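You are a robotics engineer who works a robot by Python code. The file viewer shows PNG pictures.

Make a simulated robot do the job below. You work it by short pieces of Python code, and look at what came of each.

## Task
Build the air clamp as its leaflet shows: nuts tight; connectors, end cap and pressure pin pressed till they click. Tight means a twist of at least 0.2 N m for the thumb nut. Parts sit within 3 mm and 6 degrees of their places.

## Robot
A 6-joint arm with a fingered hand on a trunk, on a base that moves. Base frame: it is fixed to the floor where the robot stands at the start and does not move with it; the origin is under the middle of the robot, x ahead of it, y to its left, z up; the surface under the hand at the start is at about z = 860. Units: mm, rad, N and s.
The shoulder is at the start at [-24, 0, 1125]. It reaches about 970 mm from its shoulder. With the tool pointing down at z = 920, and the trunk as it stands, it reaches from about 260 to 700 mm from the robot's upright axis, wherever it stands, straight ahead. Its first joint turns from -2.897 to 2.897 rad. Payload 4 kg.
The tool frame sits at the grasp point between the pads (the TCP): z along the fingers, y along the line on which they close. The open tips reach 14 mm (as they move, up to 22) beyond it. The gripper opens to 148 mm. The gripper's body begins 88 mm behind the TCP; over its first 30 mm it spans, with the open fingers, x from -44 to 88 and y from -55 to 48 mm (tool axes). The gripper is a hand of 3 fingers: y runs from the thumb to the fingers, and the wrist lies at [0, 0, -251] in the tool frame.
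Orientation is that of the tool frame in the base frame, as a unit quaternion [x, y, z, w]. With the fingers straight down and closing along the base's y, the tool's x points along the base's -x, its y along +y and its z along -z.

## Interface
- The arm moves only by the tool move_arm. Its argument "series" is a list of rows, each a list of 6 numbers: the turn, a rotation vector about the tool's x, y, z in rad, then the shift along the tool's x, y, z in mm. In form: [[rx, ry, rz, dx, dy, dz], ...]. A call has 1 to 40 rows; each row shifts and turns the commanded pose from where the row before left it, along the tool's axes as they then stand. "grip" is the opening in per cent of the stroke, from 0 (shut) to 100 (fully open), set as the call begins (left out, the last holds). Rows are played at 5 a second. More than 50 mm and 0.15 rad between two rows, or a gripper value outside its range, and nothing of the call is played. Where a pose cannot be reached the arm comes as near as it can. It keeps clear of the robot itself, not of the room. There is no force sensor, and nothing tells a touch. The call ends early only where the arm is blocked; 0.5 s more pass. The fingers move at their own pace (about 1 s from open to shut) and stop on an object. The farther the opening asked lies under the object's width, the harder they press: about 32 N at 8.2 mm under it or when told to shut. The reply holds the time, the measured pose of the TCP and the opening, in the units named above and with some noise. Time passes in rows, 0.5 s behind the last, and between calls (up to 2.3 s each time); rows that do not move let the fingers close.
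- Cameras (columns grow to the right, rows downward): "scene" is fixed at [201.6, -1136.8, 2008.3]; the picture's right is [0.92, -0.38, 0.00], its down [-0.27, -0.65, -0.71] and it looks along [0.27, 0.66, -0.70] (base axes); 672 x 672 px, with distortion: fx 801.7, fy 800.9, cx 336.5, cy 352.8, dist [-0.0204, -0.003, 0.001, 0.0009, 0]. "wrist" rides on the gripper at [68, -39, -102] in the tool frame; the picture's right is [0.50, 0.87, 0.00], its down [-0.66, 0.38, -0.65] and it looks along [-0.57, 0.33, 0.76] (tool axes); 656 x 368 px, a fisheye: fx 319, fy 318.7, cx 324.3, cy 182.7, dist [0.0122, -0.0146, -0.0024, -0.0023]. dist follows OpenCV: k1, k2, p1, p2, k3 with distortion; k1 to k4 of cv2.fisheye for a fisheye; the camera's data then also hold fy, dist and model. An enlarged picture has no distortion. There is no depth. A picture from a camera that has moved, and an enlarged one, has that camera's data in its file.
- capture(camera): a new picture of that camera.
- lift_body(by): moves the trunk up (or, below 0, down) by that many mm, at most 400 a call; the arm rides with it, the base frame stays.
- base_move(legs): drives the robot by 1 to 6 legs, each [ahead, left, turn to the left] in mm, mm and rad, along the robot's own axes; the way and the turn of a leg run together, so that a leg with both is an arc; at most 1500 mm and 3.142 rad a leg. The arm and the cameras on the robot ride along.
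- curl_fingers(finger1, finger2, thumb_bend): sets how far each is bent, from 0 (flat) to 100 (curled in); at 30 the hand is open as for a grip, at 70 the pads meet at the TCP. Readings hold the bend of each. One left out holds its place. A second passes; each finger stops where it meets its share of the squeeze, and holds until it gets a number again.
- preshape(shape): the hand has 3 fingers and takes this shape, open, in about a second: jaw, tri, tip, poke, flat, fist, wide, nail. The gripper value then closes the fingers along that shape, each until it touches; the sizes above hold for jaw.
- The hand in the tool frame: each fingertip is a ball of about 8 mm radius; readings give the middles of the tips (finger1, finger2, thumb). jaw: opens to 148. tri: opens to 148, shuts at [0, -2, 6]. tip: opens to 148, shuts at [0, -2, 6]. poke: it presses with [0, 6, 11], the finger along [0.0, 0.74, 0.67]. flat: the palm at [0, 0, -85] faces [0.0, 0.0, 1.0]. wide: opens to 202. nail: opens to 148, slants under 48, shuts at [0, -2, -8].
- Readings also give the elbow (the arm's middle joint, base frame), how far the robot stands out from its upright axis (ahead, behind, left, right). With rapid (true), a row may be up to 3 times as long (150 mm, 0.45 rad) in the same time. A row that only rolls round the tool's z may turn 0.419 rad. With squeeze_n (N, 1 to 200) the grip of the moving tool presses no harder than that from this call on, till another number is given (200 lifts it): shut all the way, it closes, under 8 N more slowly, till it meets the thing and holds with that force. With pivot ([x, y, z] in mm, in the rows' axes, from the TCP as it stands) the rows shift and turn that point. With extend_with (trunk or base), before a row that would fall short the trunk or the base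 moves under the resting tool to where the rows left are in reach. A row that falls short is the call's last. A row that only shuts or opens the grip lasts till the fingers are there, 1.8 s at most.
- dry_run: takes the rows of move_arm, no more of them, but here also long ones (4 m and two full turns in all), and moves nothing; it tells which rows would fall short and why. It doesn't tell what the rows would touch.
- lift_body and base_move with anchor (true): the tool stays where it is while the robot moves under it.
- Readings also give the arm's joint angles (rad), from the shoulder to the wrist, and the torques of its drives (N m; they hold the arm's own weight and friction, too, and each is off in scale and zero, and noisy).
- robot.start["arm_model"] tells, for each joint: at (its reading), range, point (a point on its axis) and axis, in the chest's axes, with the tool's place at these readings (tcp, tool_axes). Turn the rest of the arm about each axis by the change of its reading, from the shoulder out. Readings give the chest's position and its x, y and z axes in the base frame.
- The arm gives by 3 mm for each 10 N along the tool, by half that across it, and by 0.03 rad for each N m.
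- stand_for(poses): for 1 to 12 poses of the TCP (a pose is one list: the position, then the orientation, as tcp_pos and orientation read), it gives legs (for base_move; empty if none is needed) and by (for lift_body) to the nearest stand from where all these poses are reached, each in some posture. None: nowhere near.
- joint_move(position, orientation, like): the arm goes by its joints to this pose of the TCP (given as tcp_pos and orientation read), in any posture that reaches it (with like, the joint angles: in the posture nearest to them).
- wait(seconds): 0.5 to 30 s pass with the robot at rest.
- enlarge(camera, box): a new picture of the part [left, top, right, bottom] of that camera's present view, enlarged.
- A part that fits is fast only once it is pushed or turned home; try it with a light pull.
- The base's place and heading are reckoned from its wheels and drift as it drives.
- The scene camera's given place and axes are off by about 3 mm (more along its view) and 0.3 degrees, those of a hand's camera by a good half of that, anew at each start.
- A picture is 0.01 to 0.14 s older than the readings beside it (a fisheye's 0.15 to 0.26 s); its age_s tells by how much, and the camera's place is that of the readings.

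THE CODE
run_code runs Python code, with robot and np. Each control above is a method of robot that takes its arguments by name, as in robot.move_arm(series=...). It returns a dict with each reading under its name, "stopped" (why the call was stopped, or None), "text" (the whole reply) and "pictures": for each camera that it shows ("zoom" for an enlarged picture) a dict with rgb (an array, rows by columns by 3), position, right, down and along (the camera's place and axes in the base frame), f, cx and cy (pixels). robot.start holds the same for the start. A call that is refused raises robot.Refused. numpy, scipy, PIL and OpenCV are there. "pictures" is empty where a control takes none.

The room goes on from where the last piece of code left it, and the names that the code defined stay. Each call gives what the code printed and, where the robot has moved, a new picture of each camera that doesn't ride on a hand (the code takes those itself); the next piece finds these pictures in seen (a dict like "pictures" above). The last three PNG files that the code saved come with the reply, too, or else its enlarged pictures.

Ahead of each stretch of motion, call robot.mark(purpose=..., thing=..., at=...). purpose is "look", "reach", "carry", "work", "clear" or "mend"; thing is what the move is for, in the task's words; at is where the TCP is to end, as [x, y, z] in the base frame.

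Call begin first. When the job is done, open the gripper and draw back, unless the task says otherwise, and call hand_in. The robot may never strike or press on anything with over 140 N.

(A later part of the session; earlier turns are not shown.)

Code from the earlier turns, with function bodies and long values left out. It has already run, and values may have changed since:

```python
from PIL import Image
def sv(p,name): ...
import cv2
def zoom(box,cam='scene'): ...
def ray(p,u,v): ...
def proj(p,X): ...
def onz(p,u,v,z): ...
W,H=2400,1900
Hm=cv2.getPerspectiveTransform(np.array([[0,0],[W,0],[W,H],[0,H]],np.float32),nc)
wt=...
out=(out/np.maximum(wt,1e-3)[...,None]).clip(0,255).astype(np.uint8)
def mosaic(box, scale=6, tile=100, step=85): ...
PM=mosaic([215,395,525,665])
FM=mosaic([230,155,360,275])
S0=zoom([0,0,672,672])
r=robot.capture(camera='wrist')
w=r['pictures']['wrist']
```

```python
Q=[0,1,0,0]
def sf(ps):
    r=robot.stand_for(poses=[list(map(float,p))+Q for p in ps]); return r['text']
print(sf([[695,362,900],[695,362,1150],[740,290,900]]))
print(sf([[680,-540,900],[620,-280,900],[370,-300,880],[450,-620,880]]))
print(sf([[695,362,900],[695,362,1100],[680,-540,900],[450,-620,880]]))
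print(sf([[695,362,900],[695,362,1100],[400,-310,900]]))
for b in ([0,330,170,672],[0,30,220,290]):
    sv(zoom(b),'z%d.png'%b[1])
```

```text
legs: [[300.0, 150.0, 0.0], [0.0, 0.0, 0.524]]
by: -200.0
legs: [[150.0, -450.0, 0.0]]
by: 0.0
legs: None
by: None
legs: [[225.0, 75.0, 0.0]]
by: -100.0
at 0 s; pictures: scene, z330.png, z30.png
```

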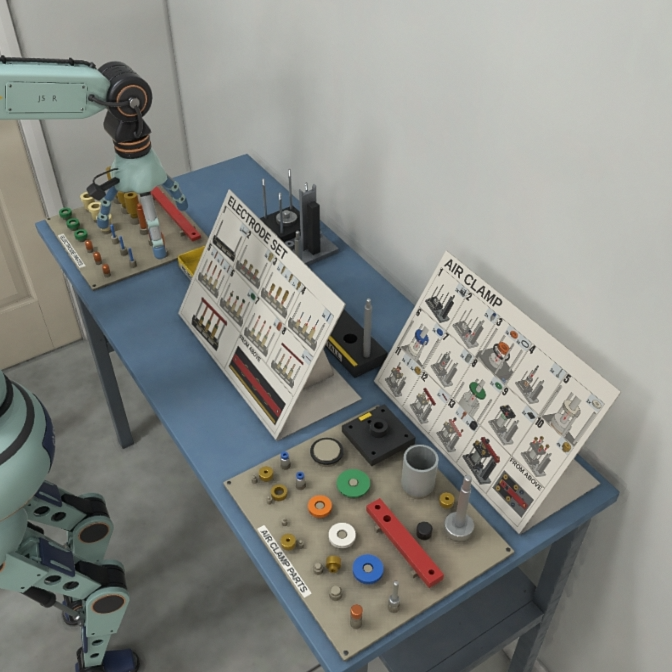

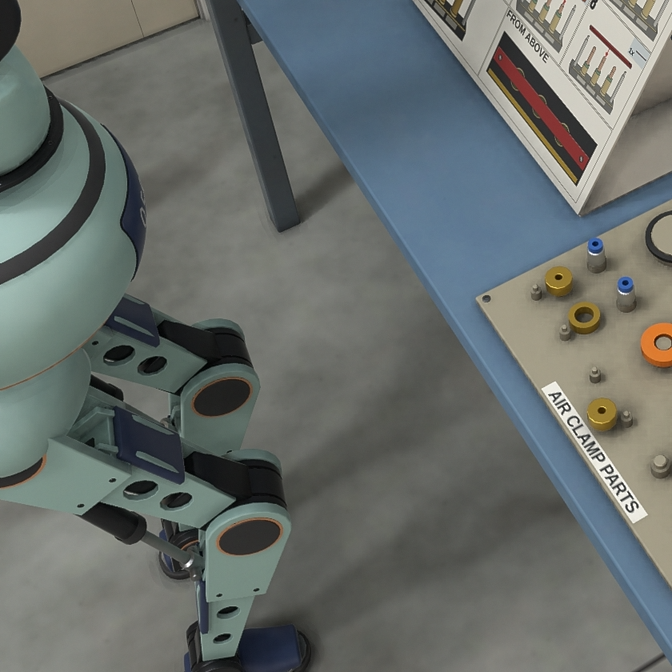

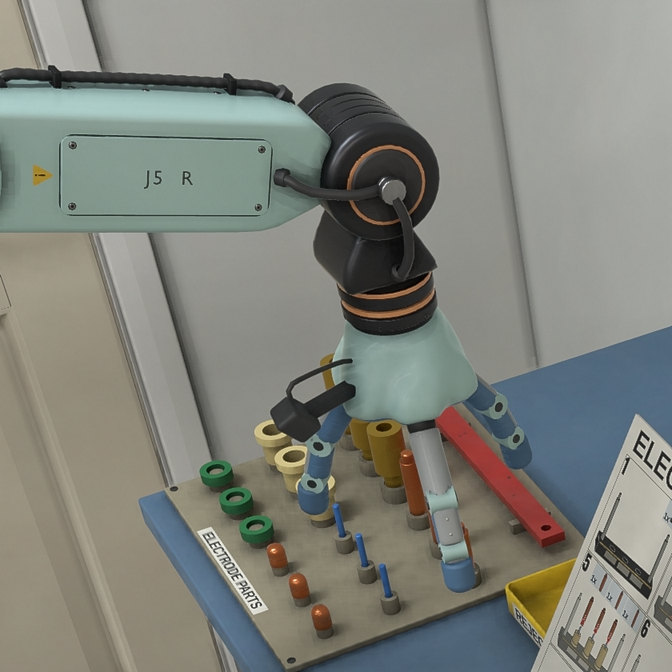

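```python
def tri(obs):
    A=np.zeros((3,3));b=np.zeros(3)
    for p,u,v in obs:
        d=ray(p,u,v);M=np.eye(3)-np.outer(d,d);A+=M;b+=M@p['position']
    X=np.linalg.solve(A,b)
    res=[np.linalg.norm(np.cross(X-p['position'],ray(p,u,v))) for p,u,v in obs]
    return X,np.array(res)
def vert(p,u,v,xy):
    # height at which ray passes nearest to the vertical line xy
    d=ray(p,u,v);o=p['position'];t=((np.array(xy[:2])-o[:2])@d[:2])/(d[:2]@d[:2]);X=o+t*d
    return X[2],np.linalg.norm(X[:2]-np.array(xy[:2]))
W1=zoom([330,210,440,320],'wrist');sv(W1,'w1.png')
W2=zoom([0,0,130,130],'wrist');sv(W2,'w2.png')
W3=zoom([340,60,500,220],'wrist');sv(W3,'w3.png')
for q in (W1,W2,W3): print({k:v for k,v in q.items() if k!='rgb'},q['rgb'].shape)
for b,t in [((217,413),(201,172)),((368,354),(358,115)),((312,499),(301,257))]:
    X=onz(FM,*b,895);print(X,vert(FM,*t,X))
for uv in [(55,440),(50,470),(40,400),(130,600),(135,660)]:
    d=ray(S0,*uv);o=S0['position'];n=np.array([d[1],-d[0]]);n/=np.linalg.norm(n)
    print(uv,'offset from axis',o[:2]@n,vert(S0,*uv,[0,0]))
```

```text
{'position': array([ 271.4,   23.3, 1290.3]), 'right': array([-0.5,  0.9, -0. ]), 'down': array([0.7, 0.4, 0.7]), 'along': array([ 0.6,  0.3, -0.8]), 'f': 1657.2, 'cx': -22.7, 'cy': -142.3, 'age_s': 0.233} (656, 656, 3)
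{'position': array([ 271.4,   23.3, 1290.3]), 'right': array([-0.5,  0.9, -0. ]), 'down': array([0.7, 0.4, 0.7]), 'along': array([ 0.6,  0.3, -0.8]), 'f': 335.8, 'cx': 719.9, 'cy': 719.9, 'age_s': 0.233} (656, 656, 3)
{'position': array([ 271.4,   23.3, 1290.3]), 'right': array([-0.5,  0.9, -0. ]), 'down': array([0.7, 0.4, 0.7]), 'along': array([ 0.6,  0.3, -0.8]), 'f': 1092.5, 'cx': -54.3, 'cy': 504.6, 'age_s': 0.233} (656, 656, 3)
[652.3 388.3 895. ] (np.float64(1005.5090083095545), np.float64(0.7627569086326572))
[721.7 403.6 895. ] (np.float64(1005.2211657200543), np.float64(0.5349278797748735))
[667.8 320.  895. ] (np.float64(1005.1703629323175), np.float64(1.206634989628719))
(55, 440) offset from axis 67.59153718542525 (np.float64(770.9835340638379), np.float64(67.59153718542528))
(50, 470) offset from axis 37.47340360472829 (np.float64(690.8783466760917), np.float64(37.47340360472832))
(40, 400) offset from axis 68.80679132647448 (np.float64(889.5941276191554), np.float64(68.80679132647448))
(130, 600) offset from axis 94.96547929168679 (np.float64(101.53783659453688), np.float64(94.96547929168675))
(135, 660) offset from axis 51.25491095417602 (np.float64(-211.47982019364804), np.float64(51.25491095417602))
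at 0 s; pictures: w1.png, w2.png, w3.png
```

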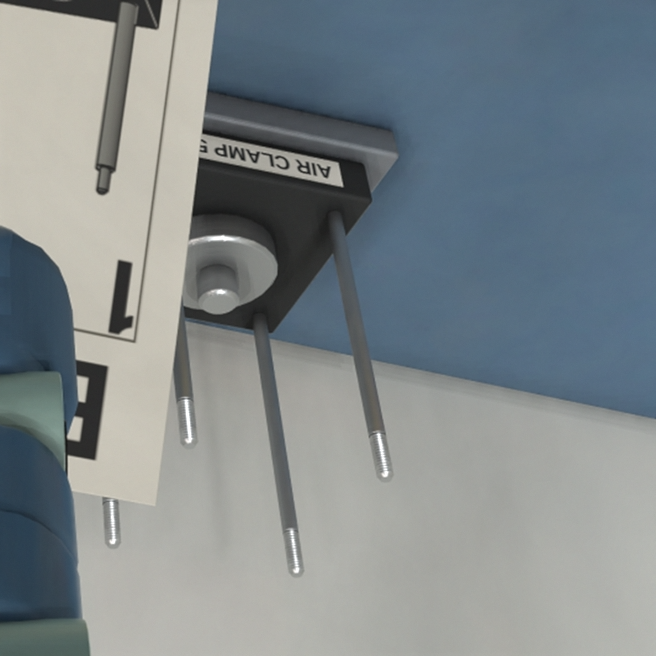

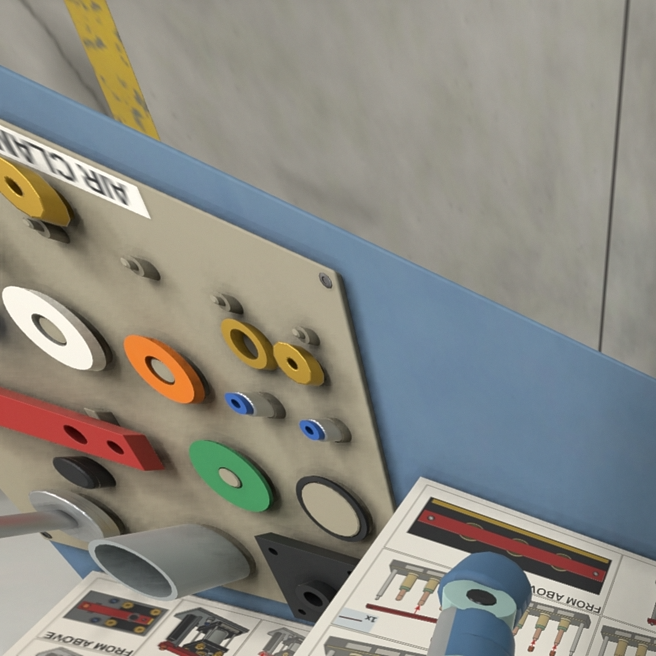

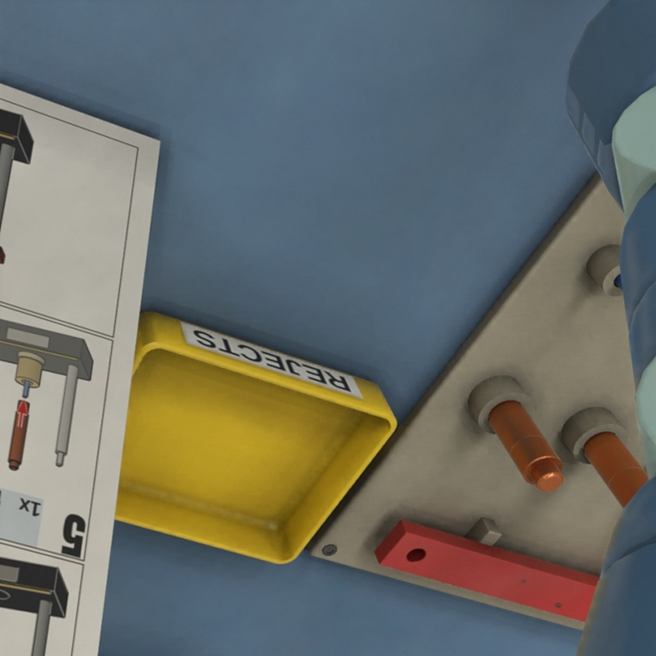

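```python
print('r1 top',tri([(FM,201,176),(W1,386,474)]))
print('r2 top',tri([(FM,358,119),(W1,296,570)]))
print('r3 top',tri([(FM,301,261),(W1,190,441)]))
print('r4 top',tri([(FM,459,201),(W1,113,542)]))
print('r1 base',tri([(FM,217,411),(W1,335,215)]))
print('r2 base',tri([(FM,368,353),(W1,261,318)]))
print('peg top',tri([(FM,340,375),(W1,218,301)]))
print('screw',tri([(PM,85,646),(W2,325,281)]))
print('green',tri([(PM,832,644),(W2,230,477)]))
print('orange',tri([(PM,631,783),(W2,163,371)]))
print('conn1',tri([(PM,420,478),(W2,309,430)]))
print('conn2',tri([(PM,513,598),(W2,236,403)]))
print('nut',tri([(PM,307,580),(W2,292,364)]))
print('leafcorner',tri([(PM,373,391),(W2,424,477)]))
E=zoom([180,170,280,270]);sv(E,'e.png')
print('leaftop',tri([(S0,230,191),(W1,156,505)]))
```

```text
r1 top (array([657.4, 403.9, 998.4]), array([4.2, 4.2]))
r2 top (array([726.6, 418. , 999.1]), array([4.3, 4.3]))
r3 top (array([673.9, 335.2, 997.6]), array([4.1, 4.1]))
r4 top (array([742.7, 349.1, 998.8]), array([4.2, 4.2]))
r1 base (array([658.7, 406.6, 888.1]), array([4.7, 4.7]))
r2 base (array([728.2, 421.3, 889. ]), array([5.3, 5.3]))
peg top (array([701.5, 377.7, 912.2]), array([4.5, 4.5]))
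screw (array([ 349.3, -291.7,  862.1]), array([1.2, 1.2]))
green (array([ 546.2, -383.7,  876.7]), array([1.4, 1.4]))
orange (array([ 474.8, -407.3,  878.6]), array([1.3, 1.3]))
conn1 (array([ 453.6, -294.6,  893.8]), array([1.5, 1.5]))
conn2 (array([ 463.1, -345.6,  893.7]), array([1.2, 1.2]))
nut (array([ 413.3, -308.3,  881.9]), array([1.4, 1.4]))
leafcorner (array([ 459.6, -228.2,  854.7]), array([0.6, 0.6]))
leaftop (array([ 527.3,  210.6, 1120. ]), array([3.9, 3.9]))
at 0 s; pictures: e.png
```

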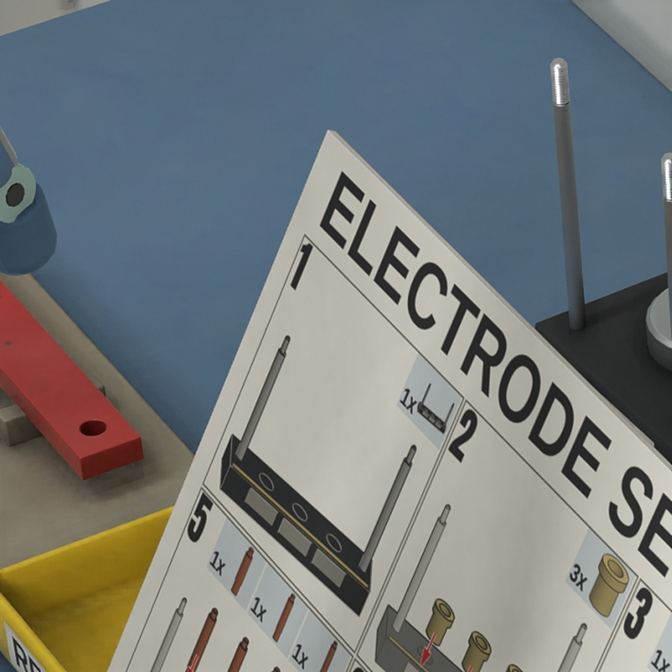

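```python
from scipy.spatial.transform import Rotation as Rot
st=robot.start
def Rof(r): return Rot.from_quat(r['orientation']).as_matrix()
def row(p0,R0,p1,R1):
    return list(Rot.from_matrix(R0.T@R1).as_rotvec())+list(R0.T@(np.asarray(p1,float)-p0))
p0=np.array(st['tcp_pos']);R0=Rof(st)
for z in (900,1000,1100):
  for x in (660,700,740,780,820,860):
    r=robot.dry_run(series=[[float(a) for a in row(p0,R0,[x,0,z],R0)]])
    print(x,z,r['text'].replace('\n',' | '))
```

```text
660 900 every row is in reach | fingertips at the last pose, as now bent (base frame): [[589.0, 42.0, 894.0], [731.0, 42.0, 894.0], [660.0, -81.0, 894.0]]
700 900 every row is in reach | fingertips at the last pose, as now bent (base frame): [[629.0, 42.0, 894.0], [771.0, 42.0, 894.0], [700.0, -81.0, 894.0]]
740 900 would fall short: row 1 (row 1: the arm is stretched; short by 50.0 mm and 0.0 rad; no clear posture reaches the last pose from here; it does with the base 100.0 mm ahead and 0.0 to the left; it does with the tool turned by [0.0, -0.524, 0.0] rad about the base axes; with extend_with the robot looks for a place from which the rows are in reach) | fingertips at the last pose, as now bent (base frame): [[669.0, 42.0, 894.0], [811.0, 42.0, 894.0], [740.0, -81.0, 894.0]]
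780 900 would fall short: row 1 (row 1: the arm is stretched; short by 100.0 mm and 0.0 rad; no clear posture reaches the last pose from here; it does with the base 200.0 mm ahead and 0.0 to the left; with extend_with the robot looks for a place from which the rows are in reach) | fingertips at the last pose, as now bent (base frame): [[709.0, 42.0, 894.0], [851.0, 42.0, 894.0], [780.0, -81.0, 894.0]]
820 900 would fall short: row 1 (row 1: the arm is stretched; short by 147.0 mm and 0.0 rad; no clear posture reaches the last pose from here; it does with the base 200.0 mm ahead and 0.0 to the left; with extend_with the robot looks for a place from which the rows are in reach) | fingertips at the last pose, as now bent (base frame): [[749.0, 42.0, 894.0], [891.0, 41.0, 894.0], [820.0, -81.0, 894.0]]
860 900 would fall short: row 1 (row 1: the arm is stretched; short by 194.0 mm and 0.0 rad; no clear posture reaches the last pose from here; it does with the base 300.0 mm ahead and 0.0 to the left; with extend_with the robot looks for a place from which the rows are in reach) | fingertips at the last pose, as now bent (base frame): [[789.0, 42.0, 894.0], [931.0, 41.0, 894.0], [860.0, -82.0, 894.0]]
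660 1000 every row is in reach | fingertips at the last pose, as now bent (base frame): [[589.0, 42.0, 994.0], [731.0, 42.0, 994.0], [660.0, -81.0, 994.0]]
700 1000 would fall short: row 1 (row 1: the arm is stretched; short by 11.0 mm and 0.0 rad; no clear posture reaches the last pose from here; it does with the base 100.0 mm ahead and 0.0 to the left; it does with the tool turned by [0.0, -0.262, 0.0] rad about the base axes; with extend_with the robot looks for a place from which the rows are in reach) | fingertips at the last pose, as now bent (base frame): [[629.0, 42.0, 994.0], [771.0, 42.0, 994.0], [700.0, -81.0, 994.0]]
740 1000 would fall short: row 1 (row 1: the arm is stretched; short by 61.0 mm and 0.0 rad; no clear posture reaches the last pose from here; it does with the base 200.0 mm ahead and 0.0 to the left; it does with the tool turned by [0.0, -0.524, 0.0] rad about the base axes; with extend_with the robot looks for a place from which the rows are in reach) | fingertips at the last pose, as now bent (base frame): [[669.0, 42.0, 994.0], [811.0, 42.0, 994.0], [740.0, -81.0, 994.0]]
780 1000 would fall short: row 1 (row 1: the arm is stretched; short by 108.0 mm and 0.0 rad; no clear posture reaches the last pose from here; it does with the base 200.0 mm ahead and 0.0 to the left; with extend_with the robot looks for a place from which the rows are in reach) | fingertips at the last pose, as now bent (base frame): [[709.0, 42.0, 994.0], [851.0, 42.0, 994.0], [780.0, -81.0, 994.0]]
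820 1000 would fall short: row 1 (row 1: the arm is stretched; short by 154.0 mm and 0.0 rad; no clear posture reaches the last pose from here; it does with the base 200.0 mm ahead and 0.0 to the left; with extend_with the robot looks for a place from which the rows are in reach) | fingertips at the last pose, as now bent (base frame): [[749.0, 42.0, 994.0], [891.0, 42.0, 994.0], [820.0, -81.0, 994.0]]
860 1000 would fall short: row 1 (row 1: the arm is stretched; short by 198.0 mm and 0.0 rad; no clear posture reaches the last pose from here; it does with the base 300.0 mm ahead and 0.0 to the left; with extend_with the robot looks for a place from which the rows are in reach) | fingertips at the last pose, as now bent (base frame): [[789.0, 42.0, 994.0], [931.0, 42.0, 994.0], [860.0, -81.0, 994.0]]
660 1100 every row is in reach | fingertips at the last pose, as now bent (base frame): [[589.0, 42.0, 1094.0], [731.0, 42.0, 1094.0], [660.0, -81.0, 1094.0]]
700 1100 would fall short: row 1 (row 1: the arm is stretched; short by 40.0 mm and 0.0 rad; no clear posture reaches the last pose from here; it does with the base 100.0 mm ahead and 0.0 to the left; it does with the tool turned by [0.367, -0.367, 0.0] rad about the base axes; with extend_with the robot looks for a place from which the rows are in reach) | fingertips at the last pose, as now bent (base frame): [[629.0, 42.0, 1094.0], [771.0, 42.0, 1094.0], [700.0, -81.0, 1094.0]]
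740 1100 would fall short: row 1 (row 1: the arm is stretched; short by 84.0 mm and 0.0 rad; no clear posture reaches the last pose from here; it does with the base 200.0 mm ahead and 0.0 to the left; it does with the tool turned by [0.0, -0.524, 0.0] rad about the base axes; with extend_with the robot looks for a place from which the rows are in reach) | fingertips at the last pose, as now bent (base frame): [[669.0, 42.0, 1094.0], [811.0, 42.0, 1094.0], [740.0, -81.0, 1094.0]]
780 1100 would fall short: row 1 (row 1: the arm is stretched; short by 127.0 mm and 0.0 rad; no clear posture reaches the last pose from here; it does with the base 200.0 mm ahead and 0.0 to the left; with extend_with the robot looks for a place from which the rows are in reach) | fingertips at the last pose, as now bent (base frame): [[709.0, 42.0, 1094.0], [851.0, 42.0, 1094.0], [780.0, -81.0, 1094.0]]
820 1100 would fall short: row 1 (row 1: the arm is stretched; short by 173.0 mm and 0.0 rad; no clear posture reaches the last pose from here; it does with the base 300.0 mm ahead and 0.0 to the left; with extend_with the robot looks for a place from which the rows are in reach) | fingertips at the last pose, as now bent (base frame): [[749.0, 42.0, 1094.0], [891.0, 42.0, 1094.0], [820.0, -81.0, 1094.0]]
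860 1100 would fall short: row 1 (row 1: the arm is stretched; short by 216.0 mm and 0.0 rad; no clear posture reaches the last pose from here; it does with the base 300.0 mm ahead and 0.0 to the left; with extend_with the robot looks for a place from which the rows are in reach) | fingertips at the last pose, as now bent (base frame): [[789.0, 42.0, 1094.0], [931.0, 42.0, 1094.0], [860.0, -81.0, 1094.0]]
at 0 s; pictures: scene
```

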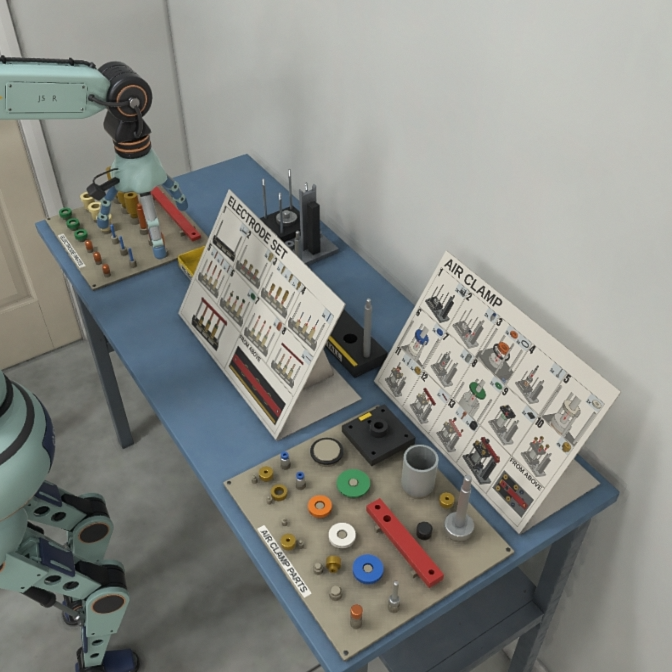

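```python
ZB=888.0
P1,P2,P3=[onz(FM,*uv,ZB) for uv in [(217,411),(368,353),(312,498)]]
print(P1,P2,P3,np.linalg.norm(P2-P1),np.linalg.norm(P3-P1),np.degrees(np.arctan2(*(P2-P1)[1::-1])),np.degrees(np.arctan2(*(P1-P3)[1::-1]))-90)
Cs=(P2+P3)/2; th=np.radians(12.3)
Us=np.array([np.cos(th),np.sin(th),0]);Vs=np.array([-np.sin(th),np.cos(th),0])
def fs(u,v,z=0): return np.array([*(Cs+Us*u+Vs*v)[:2],z])
def inv_fs(X): return np.array([(X-Cs)@Us,(X-Cs)@Vs,X[2]])
print('stud top',vert(FM,201,171,fs(-35,35)),vert(FM,358,114,fs(35,35)),vert(FM,301,256,fs(-35,-35)),vert(FM,459,196,fs(35,-35)))
print('thread',vert(FM,203,212,fs(-35,35)))
print('spigot',vert(FM,341,403,fs(0,0)),'peg',vert(FM,340,374,fs(0,0)))
print('socket',vert(FM,357,563,fs(-38,-69.3)))
for uv in [(180,411),(380,335),(304,528)]: print('block',inv_fs(onz(FM,*uv,ZB)))
print('plate corner',vert(FM,654,593,fs(54,-135.6)),vert(FM,654,619,fs(54,-135.6)))
for z in (866,868,870): print('anvil foot',[inv_fs(onz(FM,*uv,z)) for uv in [(472,608),(503,633),(544,614),(441,606)]])
im=cv2.resize(FM['rgb'][180:380,390:570],None,fx=4,fy=4,interpolation=cv2.INTER_CUBIC);Image.fromarray(im).save('a.png')
E=zoom([270,220,400,380]);sv(E,'e.png')
```

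```text
[655.6 399.2 888. ] [725.2 414.  888. ] [670.9 329.8 888. ] 71.15864082133477 71.09404643960951 11.94615901801656 12.450393772431454
stud top (np.float64(999.0011566130516), np.float64(0.22090865379925043)) (np.float64(999.251223711885), np.float64(0.7853927833489234)) (np.float64(998.5265420936798), np.float64(0.9576819771037008)) (np.float64(999.0182606723417), np.float64(1.6164576325543958))
thread (np.float64(980.73948827351), np.float64(0.6237861628088536))
spigot (np.float64(898.1093043748974), np.float64(0.6370385875675767)) peg (np.float64(911.8693004932513), np.float64(0.8460548011077034))
socket (np.float64(878.4965180912372), np.float64(1.0735518921432026))
block [-47.8  44.2 888. ]
block [ 46.4  43.3 888. ]
block [-48.4 -50.1 888. ]
plate corner (np.float64(865.5018774780203), np.float64(2.8491627579372105)) (np.float64(852.8348649261361), np.float64(2.873000361050727))
anvil foot [array([  -7.4, -105.3,  866. ]), array([  -6.3, -125.2,  866. ]), array([  13.4, -124.4,  866. ]), array([-16.6, -97.4, 866. ])]
anvil foot [array([  -8.8, -107.5,  868. ]), array([  -7.7, -127.4,  868. ]), array([  11.9, -126.5,  868. ]), array([-18. , -99.6, 868. ])]
anvil foot [array([ -10.2, -109.7,  870. ]), array([  -9.1, -129.6,  870. ]), array([  10.5, -128.7,  870. ]), array([ -19.4, -101.8,  870. ])]
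at 0 s; pictures: a.png, e.png
```

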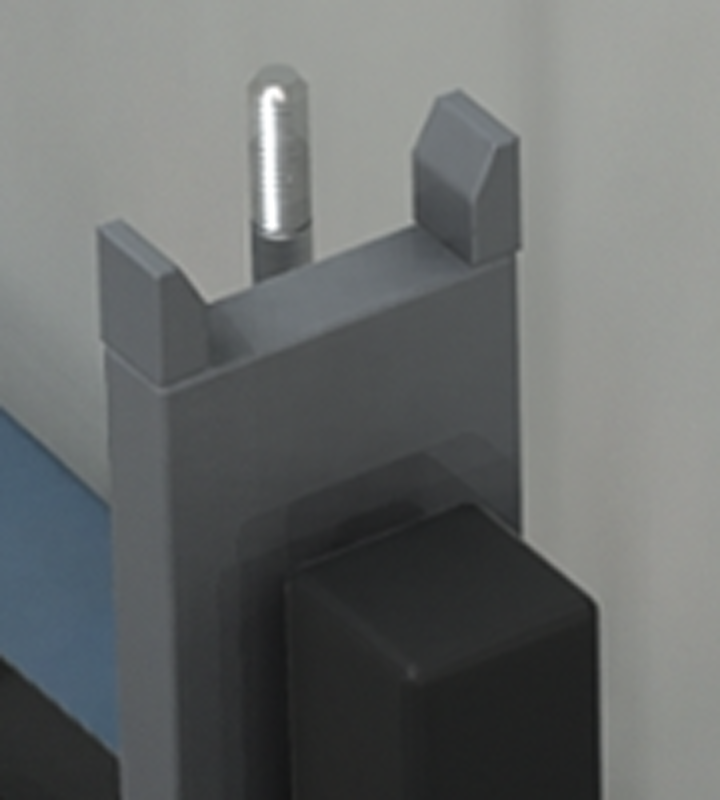

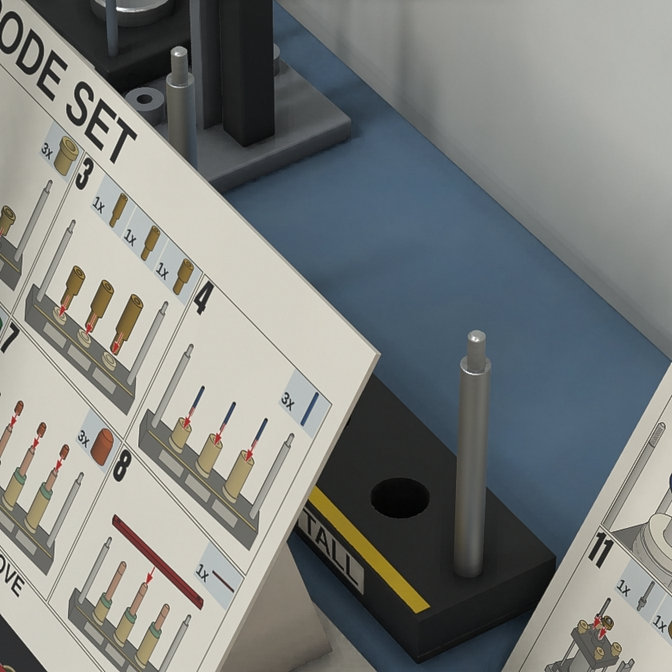

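```python
print('post top',vert(FM,431.25,277,fs(-18,-99)),'prong',vert(FM,430,249,fs(-18,-99)),vert(FM,519.5,214,fs(19,-99)))
print('anvil',vert(FM,493,349,fs(-8,-127)))
X=onz(E,468,570,880);print('el post',X,vert(E,477,335,X),inv_fs(X))
zt=vert(E,477,335,X)[0];print(inv_fs(onz(E,179,50,zt)))
ZP=861.0
def dia(p,X,px): return px*((X-p['position'])@p['along'])/p['f']
def part(n,base,tops,w=None):
    X=onz(PM,*base,ZP)
    print(n,X,[round(float(vert(PM,*t,X)[0]),1) for t in tops],[round(float(dia(PM,X,a)),1) for a in (w or [])])
part('conn1',(425,541),[(420,478),(422,492),(424,522)],[46,53,60])
part('conn2',(517,663),[(513,598),(514,612),(516,643)],[47,55,61])
part('tube',(1222,655),[(1238,499),(1223,642)],[208,180])
part('guidepin',(1075,1397),[(1089,1250),(1079,1345),(1077,1368)],[32,64,70])
part('presspin',(850,1494),[(852,1408),(851,1438)],[71])
part('endcap',(1257,950),[(1260,918)],[95])
part('bush',(387,716),[(385,696)],[98,60])
part('peg',(726,1322),[(726,1291)],[77,59])
for n,uv,z,w in [('green',(832,644),876.5,[200,58]),('orange',(631,780),880,[143,61]),('white',(765,955),880,[162,62]),('blue',(920,1158),880,[185,64]),('oring',(673,452),876,[198,168]),
   ('nutA',(307,580),880,[86,24]),('nutB',(440,990),880,[92,26]),('nutC',(1395,740),880,[90,25]),('nutD',(713,1130),873,[92,53]),('piston',(1470,893),890,[177,62])]:
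    X=onz(PM,*uv,z);print(n,X,[round(float(dia(PM,X,a)),1) for a in w])
X=onz(PM,1470,893,890);print('rod',vert(PM,1521,616,X),vert(PM,1508,683,X))
for uv in [(764,303),(1020,174),(1205,375),(943,513),(817,311),(1011,213),(1150,364),(954,468),(930,280)]: print('cap',onz(PM,*uv,885))
for uv in [(911,785),(993,739),(1376,1196),(1291,1247),(978,792),(1035,861),(1301,1184)]: print('lever',onz(PM,*uv,885))
```

```text
post top (np.float64(1017.7028726436812), np.float64(1.1495750573946375)) prong (np.float64(1029.6990815477193), np.float64(1.0629723871846868)) (np.float64(1030.8618024005696), np.float64(2.8813029114986564))
anvil (np.float64(998.2075768366082), np.float64(0.5311751873262924))
el post [ 691. -113.  880.] (np.float64(1027.5716955270868), np.float64(0.1295023300974125)) [-110.2 -472.3  880. ]
[-103.3 -217.6 1027.6]
conn1 [ 452.8 -293.2  861. ] [891.1, 884.5, 870.2] [13.7, 15.7, 17.8]
conn2 [ 462.4 -345.   861. ] [892.3, 885.6, 870.7] [13.7, 16.0, 17.7]
tube [ 652.9 -421.   861. ] [934.2, 867.3] [60.5, 52.4]
guidepin [ 513.5 -614.7  861. ] [935.1, 887.9, 876.1] [8.2, 16.4, 18.0]
presspin [ 449.6 -616.7  861. ] [905.7, 890.4] [17.9]
endcap [ 617.1 -513.8  861. ] [876.7] [26.2]
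bush [ 421.3 -348.1  861. ] [870.8] [28.2, 17.3]
peg [ 438.8 -561.   861. ] [877.0] [20.0, 15.3]
green [ 544.9 -384.2  876.5] [57.5, 16.7]
orange [ 473.4 -407.7  880. ] [40.0, 17.1]
white [ 486.1 -474.3  880. ] [44.0, 16.8]
blue [ 499.8 -546.7  880. ] [48.5, 16.8]
oring [ 529.1 -301.5  876. ] [59.0, 50.1]
nutA [ 412.2 -307.3  880. ] [24.9, 7.0]
nutB [ 400.8 -450.8  880. ] [24.8, 7.0]
nutC [ 677.3 -477.7  880. ] [25.4, 7.0]
nutD [ 454.3 -514.4  873. ] [24.4, 14.1]
piston [ 668.3 -535.7  890. ] [48.1, 16.9]
rod (np.float64(1015.0297536559902), np.float64(0.5447133189463469)) (np.float64(986.2913951099322), np.float64(0.5850639525136736))
cap [ 573.6 -265.5  885. ]
cap [ 667.7 -247.8  885. ]
cap [ 684.9 -342.2  885. ]
cap [ 590.9 -359.3  885. ]
cap [ 587.2 -274.6  885. ]
cap [ 658.3 -261.3  885. ]
cap [ 671.5 -332.   885. ]
cap [ 600.8 -345.4  885. ]
cap [ 624.  -276.5  885. ]
lever [ 543.6 -442.3  885. ]
lever [ 571.2 -437.1  885. ]
lever [ 603.3 -604.8  885. ]
lever [ 576.2 -609.3  885. ]
lever [ 559.9 -451.6  885. ]
lever [ 564.9 -478.1  885. ]
lever [ 586.9 -594.2  885. ]
at 0 s; pictures: none, as the robot has not moved
```

```python
for z in (900,1050):
  for x in (520,560,600,640,680,720,760):
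    print(x,z,sf([[x,0,z]]).replace('\n',' | '))
T=zoom([0,340,130,560]);sv(T,'a.png')
for uv in [(700,1780),(350,1270),(0,770)]:
    print(onz(PM,*uv,850))
T2=zoom([20,130,300,460]);sv(T2,'e.png')
```

```text
520 900 legs: [] | by: 0.0
560 900 legs: [] | by: 0.0
600 900 legs: [[75.0, 0.0, 0.0]] | by: 0.0
640 900 legs: [[150.0, 0.0, 0.0]] | by: 0.0
680 900 legs: [[150.0, 0.0, 0.0]] | by: 0.0
720 900 legs: [[225.0, 0.0, 0.0]] | by: -100.0
760 900 legs: [[225.0, 0.0, 0.0]] | by: -100.0
520 1050 legs: [] | by: 0.0
560 1050 legs: [[75.0, 0.0, 0.0]] | by: 0.0
600 1050 legs: [[75.0, 0.0, 0.0]] | by: 0.0
640 1050 legs: [[150.0, 0.0, 0.0]] | by: 0.0
680 1050 legs: [[150.0, 0.0, 0.0]] | by: 0.0
720 1050 legs: [[225.0, 0.0, 0.0]] | by: -100.0
760 1050 legs: [[225.0, 0.0, 0.0]] | by: -100.0
[ 388.6 -665.6  850. ]
[ 354.9 -503.5  850. ]
[ 314.2 -315.5  850. ]
at 0 s; pictures: scene, a.png, e.png
```

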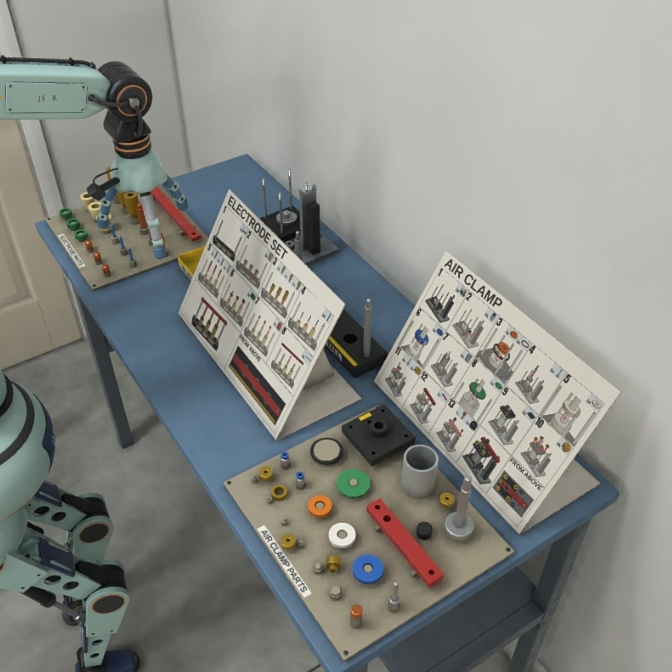

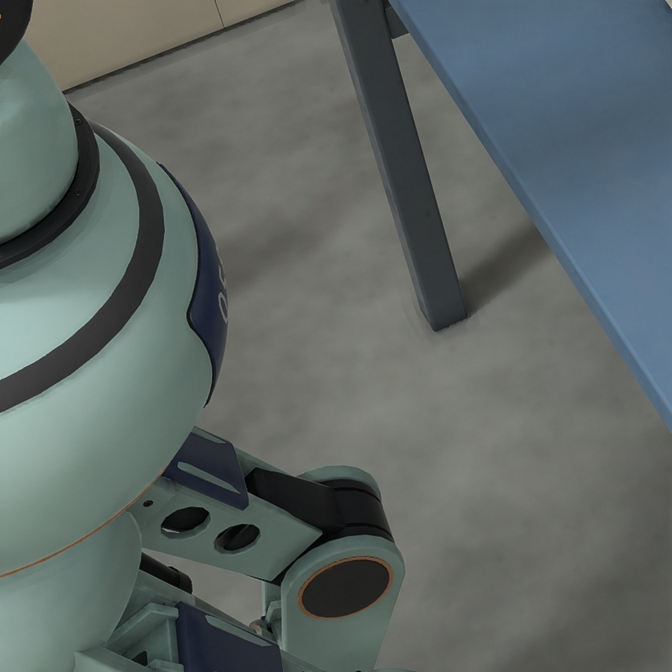

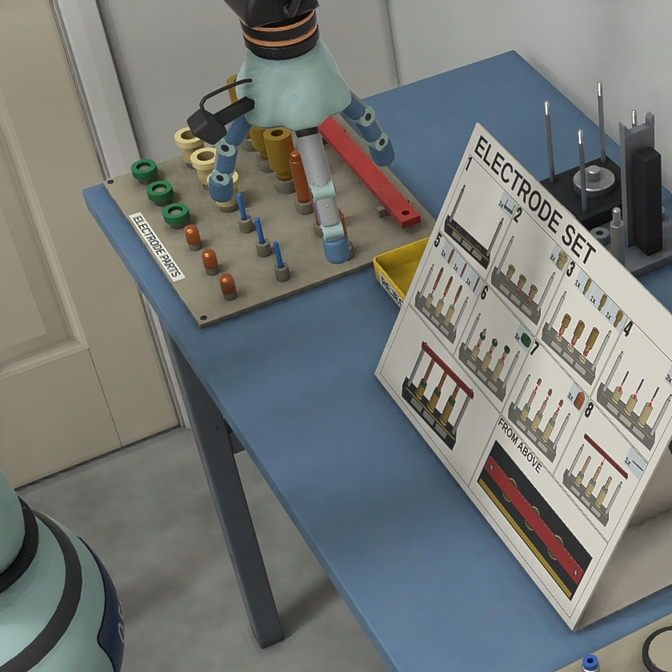

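```python
def sfr(x,y,z):
    r=robot.stand_for(poses=[[float(x),float(y),float(z)]+Q]); return r['legs'],r['by']
for z in (880,):
    last=None
    for x in range(550,960,10):
        a=sfr(x,0,z)
        if a!=last: print(z,x,a)
        last=a
print(onz(T2,84,189,856),onz(T2,514,51,856),onz(T2,645,672,856))
for uv in [(700,1780),(350,1270),(0,770)]:
    print(onz(PM,*uv,856))
```

```text
880 550 ([], 0.0)
880 570 ([[75.0, 0.0, 0.0]], 0.0)
880 640 ([[150.0, 0.0, 0.0]], 0.0)
880 720 ([[225.0, 0.0, 0.0]], -100.0)
880 790 ([[300.0, 0.0, 0.0], [0.0, 0.0, 0.262]], -200.0)
880 930 ([[300.0, 0.0, 0.0], [0.0, 0.0, 0.524]], -200.0)
880 940 ([[300.0, 0.0, 0.0], [0.0, 0.0, 1.047]], -200.0)
880 950 (None, None)
[139.8 645.7 856. ] [719.2 749.2 856. ] [ 501.5 -297.5  856. ]
[ 387.6 -668.   856. ]
[ 354.1 -506.8  856. ]
[ 313.6 -319.8  856. ]
at 0 s; pictures: scene
```

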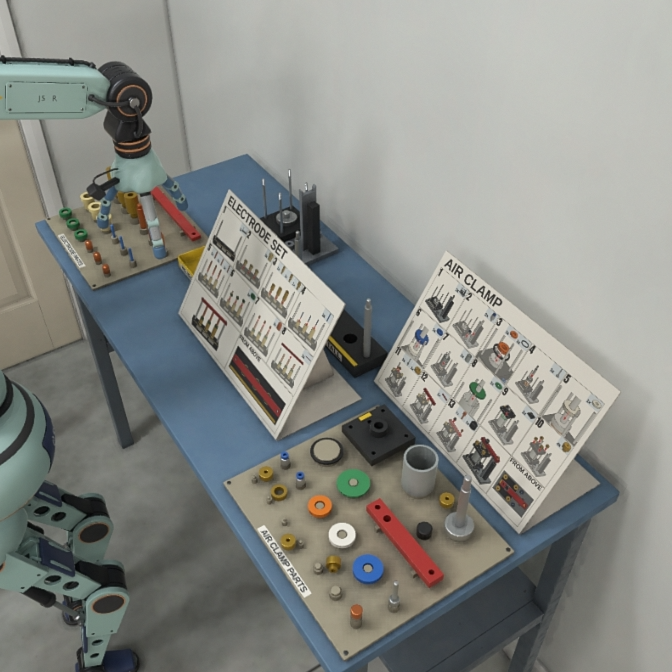

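```python
TH=np.radians(10.8);U=np.array([np.cos(TH),np.sin(TH),0]);V=np.array([-np.sin(TH),np.cos(TH),0]);Z=np.array([0,0,1.])
def uv(X): X=np.asarray(X,float); return np.array([X[:2]@U[:2],X[:2]@V[:2]])
def show(r):
    print('t',r['time'],'tcp',r['tcp_pos'],'q',r['orientation'],'w',r['width'],'stop',r['stopped'])
    print('  j',r['joint angles'],'tq',r['joint torques'],'base',r['robot x, y, heading'],'chest',r['chest position'])
robot.mark(purpose='reach',thing='first connector',at=[453,-294,1000])
r=robot.lift_body(by=-100,anchor=True);print(r['text'])
sv(zoom([0,340,130,560]),'a.png')
```

```text
time: 1.9
tcp_pos: [339.6, 62.6, 1188.3]
orientation: [0.0, 1.0, 0.0, 0.001]
width: 147.6
shape: jaw
bend: [30.0, 30.0, 30.0]
fingertips: [[70.9, 40.7, 5.7], [-71.2, 40.2, 6.7], [-0.2, -81.9, 5.9]]
joint angles: [-0.213, -0.187, 0.0, 1.569, -0.04, 1.574, -1.361]
joint torques: [-0.47, -10.24, 1.09, -6.94, -0.13, -0.2, -0.08]
elbow: [1.2, -7.8, 1400.7]
trunk travel left (down, up): [-175.0, 142.0]
robot x, y, heading: [0.2, 3.4, 0.0]
stands out: [422.0, 313.0, 358.0, 260.0]
chest position: [-67.8, 0.2, 1030.8]
chest axes: [[0.9823, 0.0, -0.1871], [0.0, 1.0, 0.0], [0.1871, 0.0, 0.9823]]
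at 2 s; pictures: scene, a.png
```

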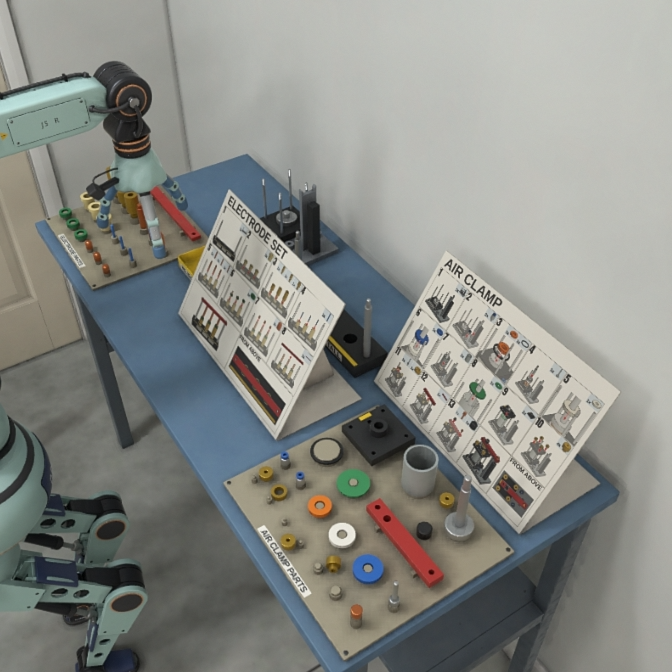

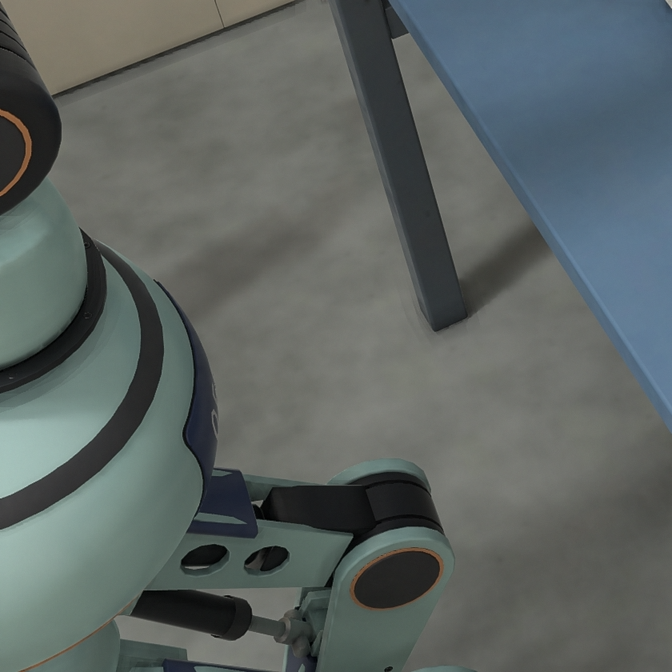

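```python
Tz=zoom([0,340,130,560])
for n,q in dict(shoulder=(61,125),neck=(86,270),ring=(106,295),band=(163,335),belly=(217,430),knee=(454,555),kneeL=(432,490)).items():
    d=ray(Tz,*q);o=Tz['position'];n_=np.array([d[1],-d[0]]);n_/=np.linalg.norm(n_)
    t=(0-o[1])/d[1];print(n,'offset',round(o[:2]@n_,1),n_.round(2),'at y=0',o+t*d)
# apron: lower edge at the left leg
for q in [(410,33),(392,39),(437,331),(468,316)]:
    d=ray(Tz,*q);o=Tz['position']
    print(q,[ (o+d*(uu-o@U)/(d@U)).round() for uu in (290,310,330)])
print(onz(Tz,437,331,0),uv(onz(Tz,437,331,0)))
sv(zoom([330,480,672,672]),'a.png')
```

```text
shoulder offset 22.1 [1.  0.2] at y=0 [ 22.4   0.  967.5]
neck offset 2.3 [1.  0.2] at y=0 [  2.3   0.  844.6]
ring offset 7.0 [1.  0.2] at y=0 [  7.1   0.  818. ]
band offset 28.5 [1.  0.1] at y=0 [ 28.8   0.  767.3]
belly offset 36.4 [1.  0.1] at y=0 [ 36.8   0.  660.5]
knee offset 157.8 [1. 0.] at y=0 [157.9   0.  439.4]
kneeL offset 157.1 [1. 0.] at y=0 [157.3   0.  524.2]
(410, 33) [array([235., 318., 674.]), array([237., 414., 587.]), array([239., 509., 499.])]
(392, 39) [array([221., 389., 609.]), array([222., 489., 517.]), array([224., 589., 425.])]
(437, 331) [array([188., 562.,  42.]), array([187., 673., -87.]), array([ 186.,  785., -216.])]
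(468, 316) [array([220., 396., 241.]), array([221., 497., 125.]), array([222., 598.,   9.])]
[187.7 598.3   0. ] [296.5 552.6]
at 2 s; pictures: a.png
```

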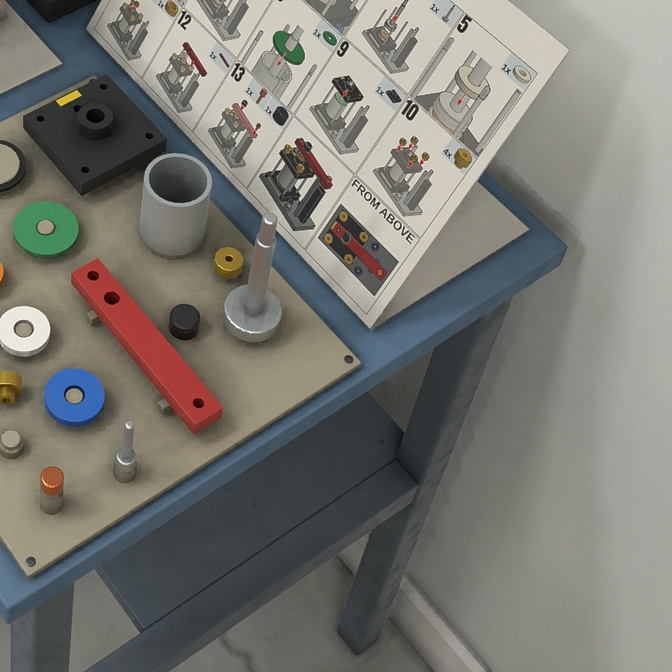

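```python
Hh=zoom([80,140,200,260]);sv(Hh,'a.png')
print({k:v for k,v in Hh.items() if k!='rgb'})
def toolpt(r,p): return np.array(r['tcp_pos'])+Rof(r)@np.asarray(p,float)
im=Hh['rgb'].copy()
def drawpoly(im,p,X,col=(255,0,0),closed=True):
    q=proj(p,X); cv2.polylines(im,[np.round(q*16).astype(np.int32)],closed,col,1,cv2.LINE_AA,4)
a=np.linspace(0,2*np.pi,60)
ft=np.array([toolpt(r,f) for f in r['fingertips']]);print(proj(Hh,ft))
```

```text
{'position': array([  201.6, -1136.8,  2008.3]), 'right': array([ 0.9, -0.4,  0. ]), 'down': array([-0.3, -0.6, -0.7]), 'along': array([ 0.3,  0.7, -0.7]), 'f': 4448.4, 'cx': 1430.7, 'cy': 1188.1, 'age_s': 0.066}
[[130.3 445.6]
 [567.7 350.8]
 [442.  611. ]]
at 2 s; pictures: a.png
```

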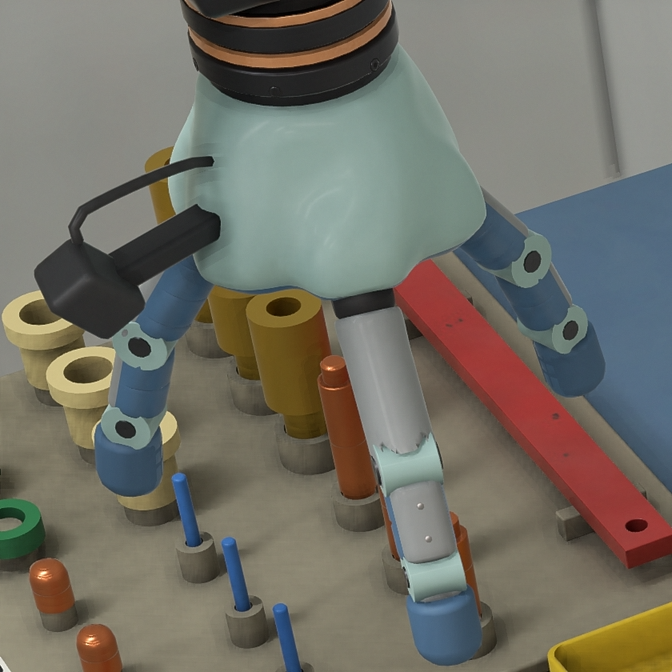

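```python
Bz=zoom([450,560,600,672]);sv(Bz,'a.png')
Cz=zoom([100,60,330,260]);sv(Cz,'e.png')
print(uv(onz(W1,656,417,856)),uv(onz(W1,300,342,856)),uv(onz(W1,656,428,856)))
print(uv(onz(FM,781,640,856)),uv(onz(FM,140,55,856)))
```

```text
[858.8 527.9] [857.4 334.2] [867.5 533.8]
[846.9  57.2] [847.6 568.7]
at 2 s; pictures: a.png, e.png
```

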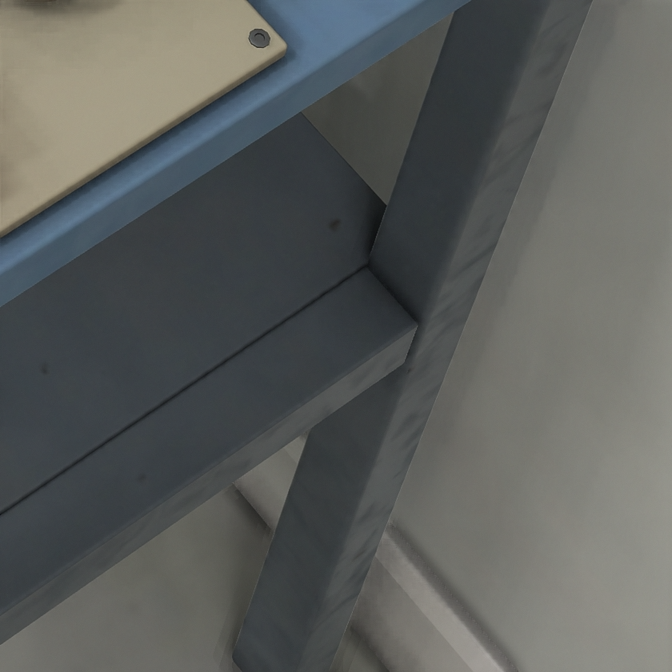

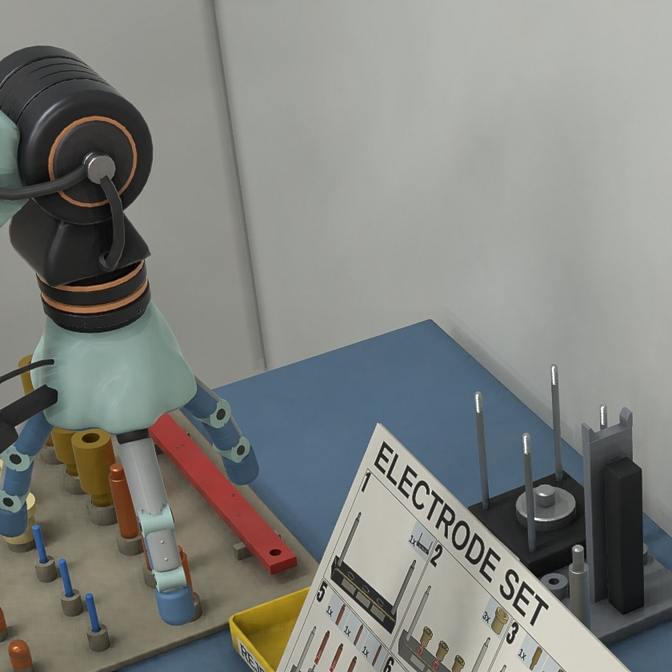

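```python
for q in [(232,485),(352,622),(393,668),(236,660)]: print(q,uv(onz(Bz,*q,0)))
for q in [(393,520),(510,668)]:
    print(q,[(zz,uv(onz(Bz,*q,zz)).round()) for zz in (60,80,100,120)])
for q in [(383,545),(480,668)]:
    print(q,[(zz,uv(onz(Bz,*q,zz)).round()) for zz in (60,80,100,120)])
# room corner line
for q in [(214,0),(265,370)]:
    d=ray(Cz,*q);o=Cz['position'];print([(uu,(lambda X:(uv(X).round(),X[2].round()))(o+d*(uu-o@U)/(d@U))) for uu in (870,900)])
```

```text
(232, 485) [ 857.4 -608.9]
(352, 622) [ 860.2 -706.7]
(393, 668) [ 861.5 -738.5]
(236, 660) [ 791.  -686.8]
(393, 520) [(60, array([ 893., -690.])), (80, array([ 884., -695.])), (100, array([ 874., -700.])), (120, array([ 865., -704.]))]
(510, 668) [(60, array([ 888., -786.])), (80, array([ 879., -790.])), (100, array([ 870., -793.])), (120, array([ 861., -797.]))]
(383, 545) [(60, array([ 878., -698.])), (80, array([ 869., -702.])), (100, array([ 860., -707.])), (120, array([ 851., -712.]))]
(480, 668) [(60, array([ 875., -777.])), (80, array([ 866., -781.])), (100, array([ 857., -785.])), (120, array([ 847., -789.]))]
[(870, (array([ 870., 1086.]), np.float64(981.0))), (900, (array([ 900., 1162.]), np.float64(946.0)))]
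[(870, (array([ 870., 1096.]), np.float64(537.0))), (900, (array([ 900., 1173.]), np.float64(487.0)))]
at 2 s; pictures: none, as the robot has not moved
```

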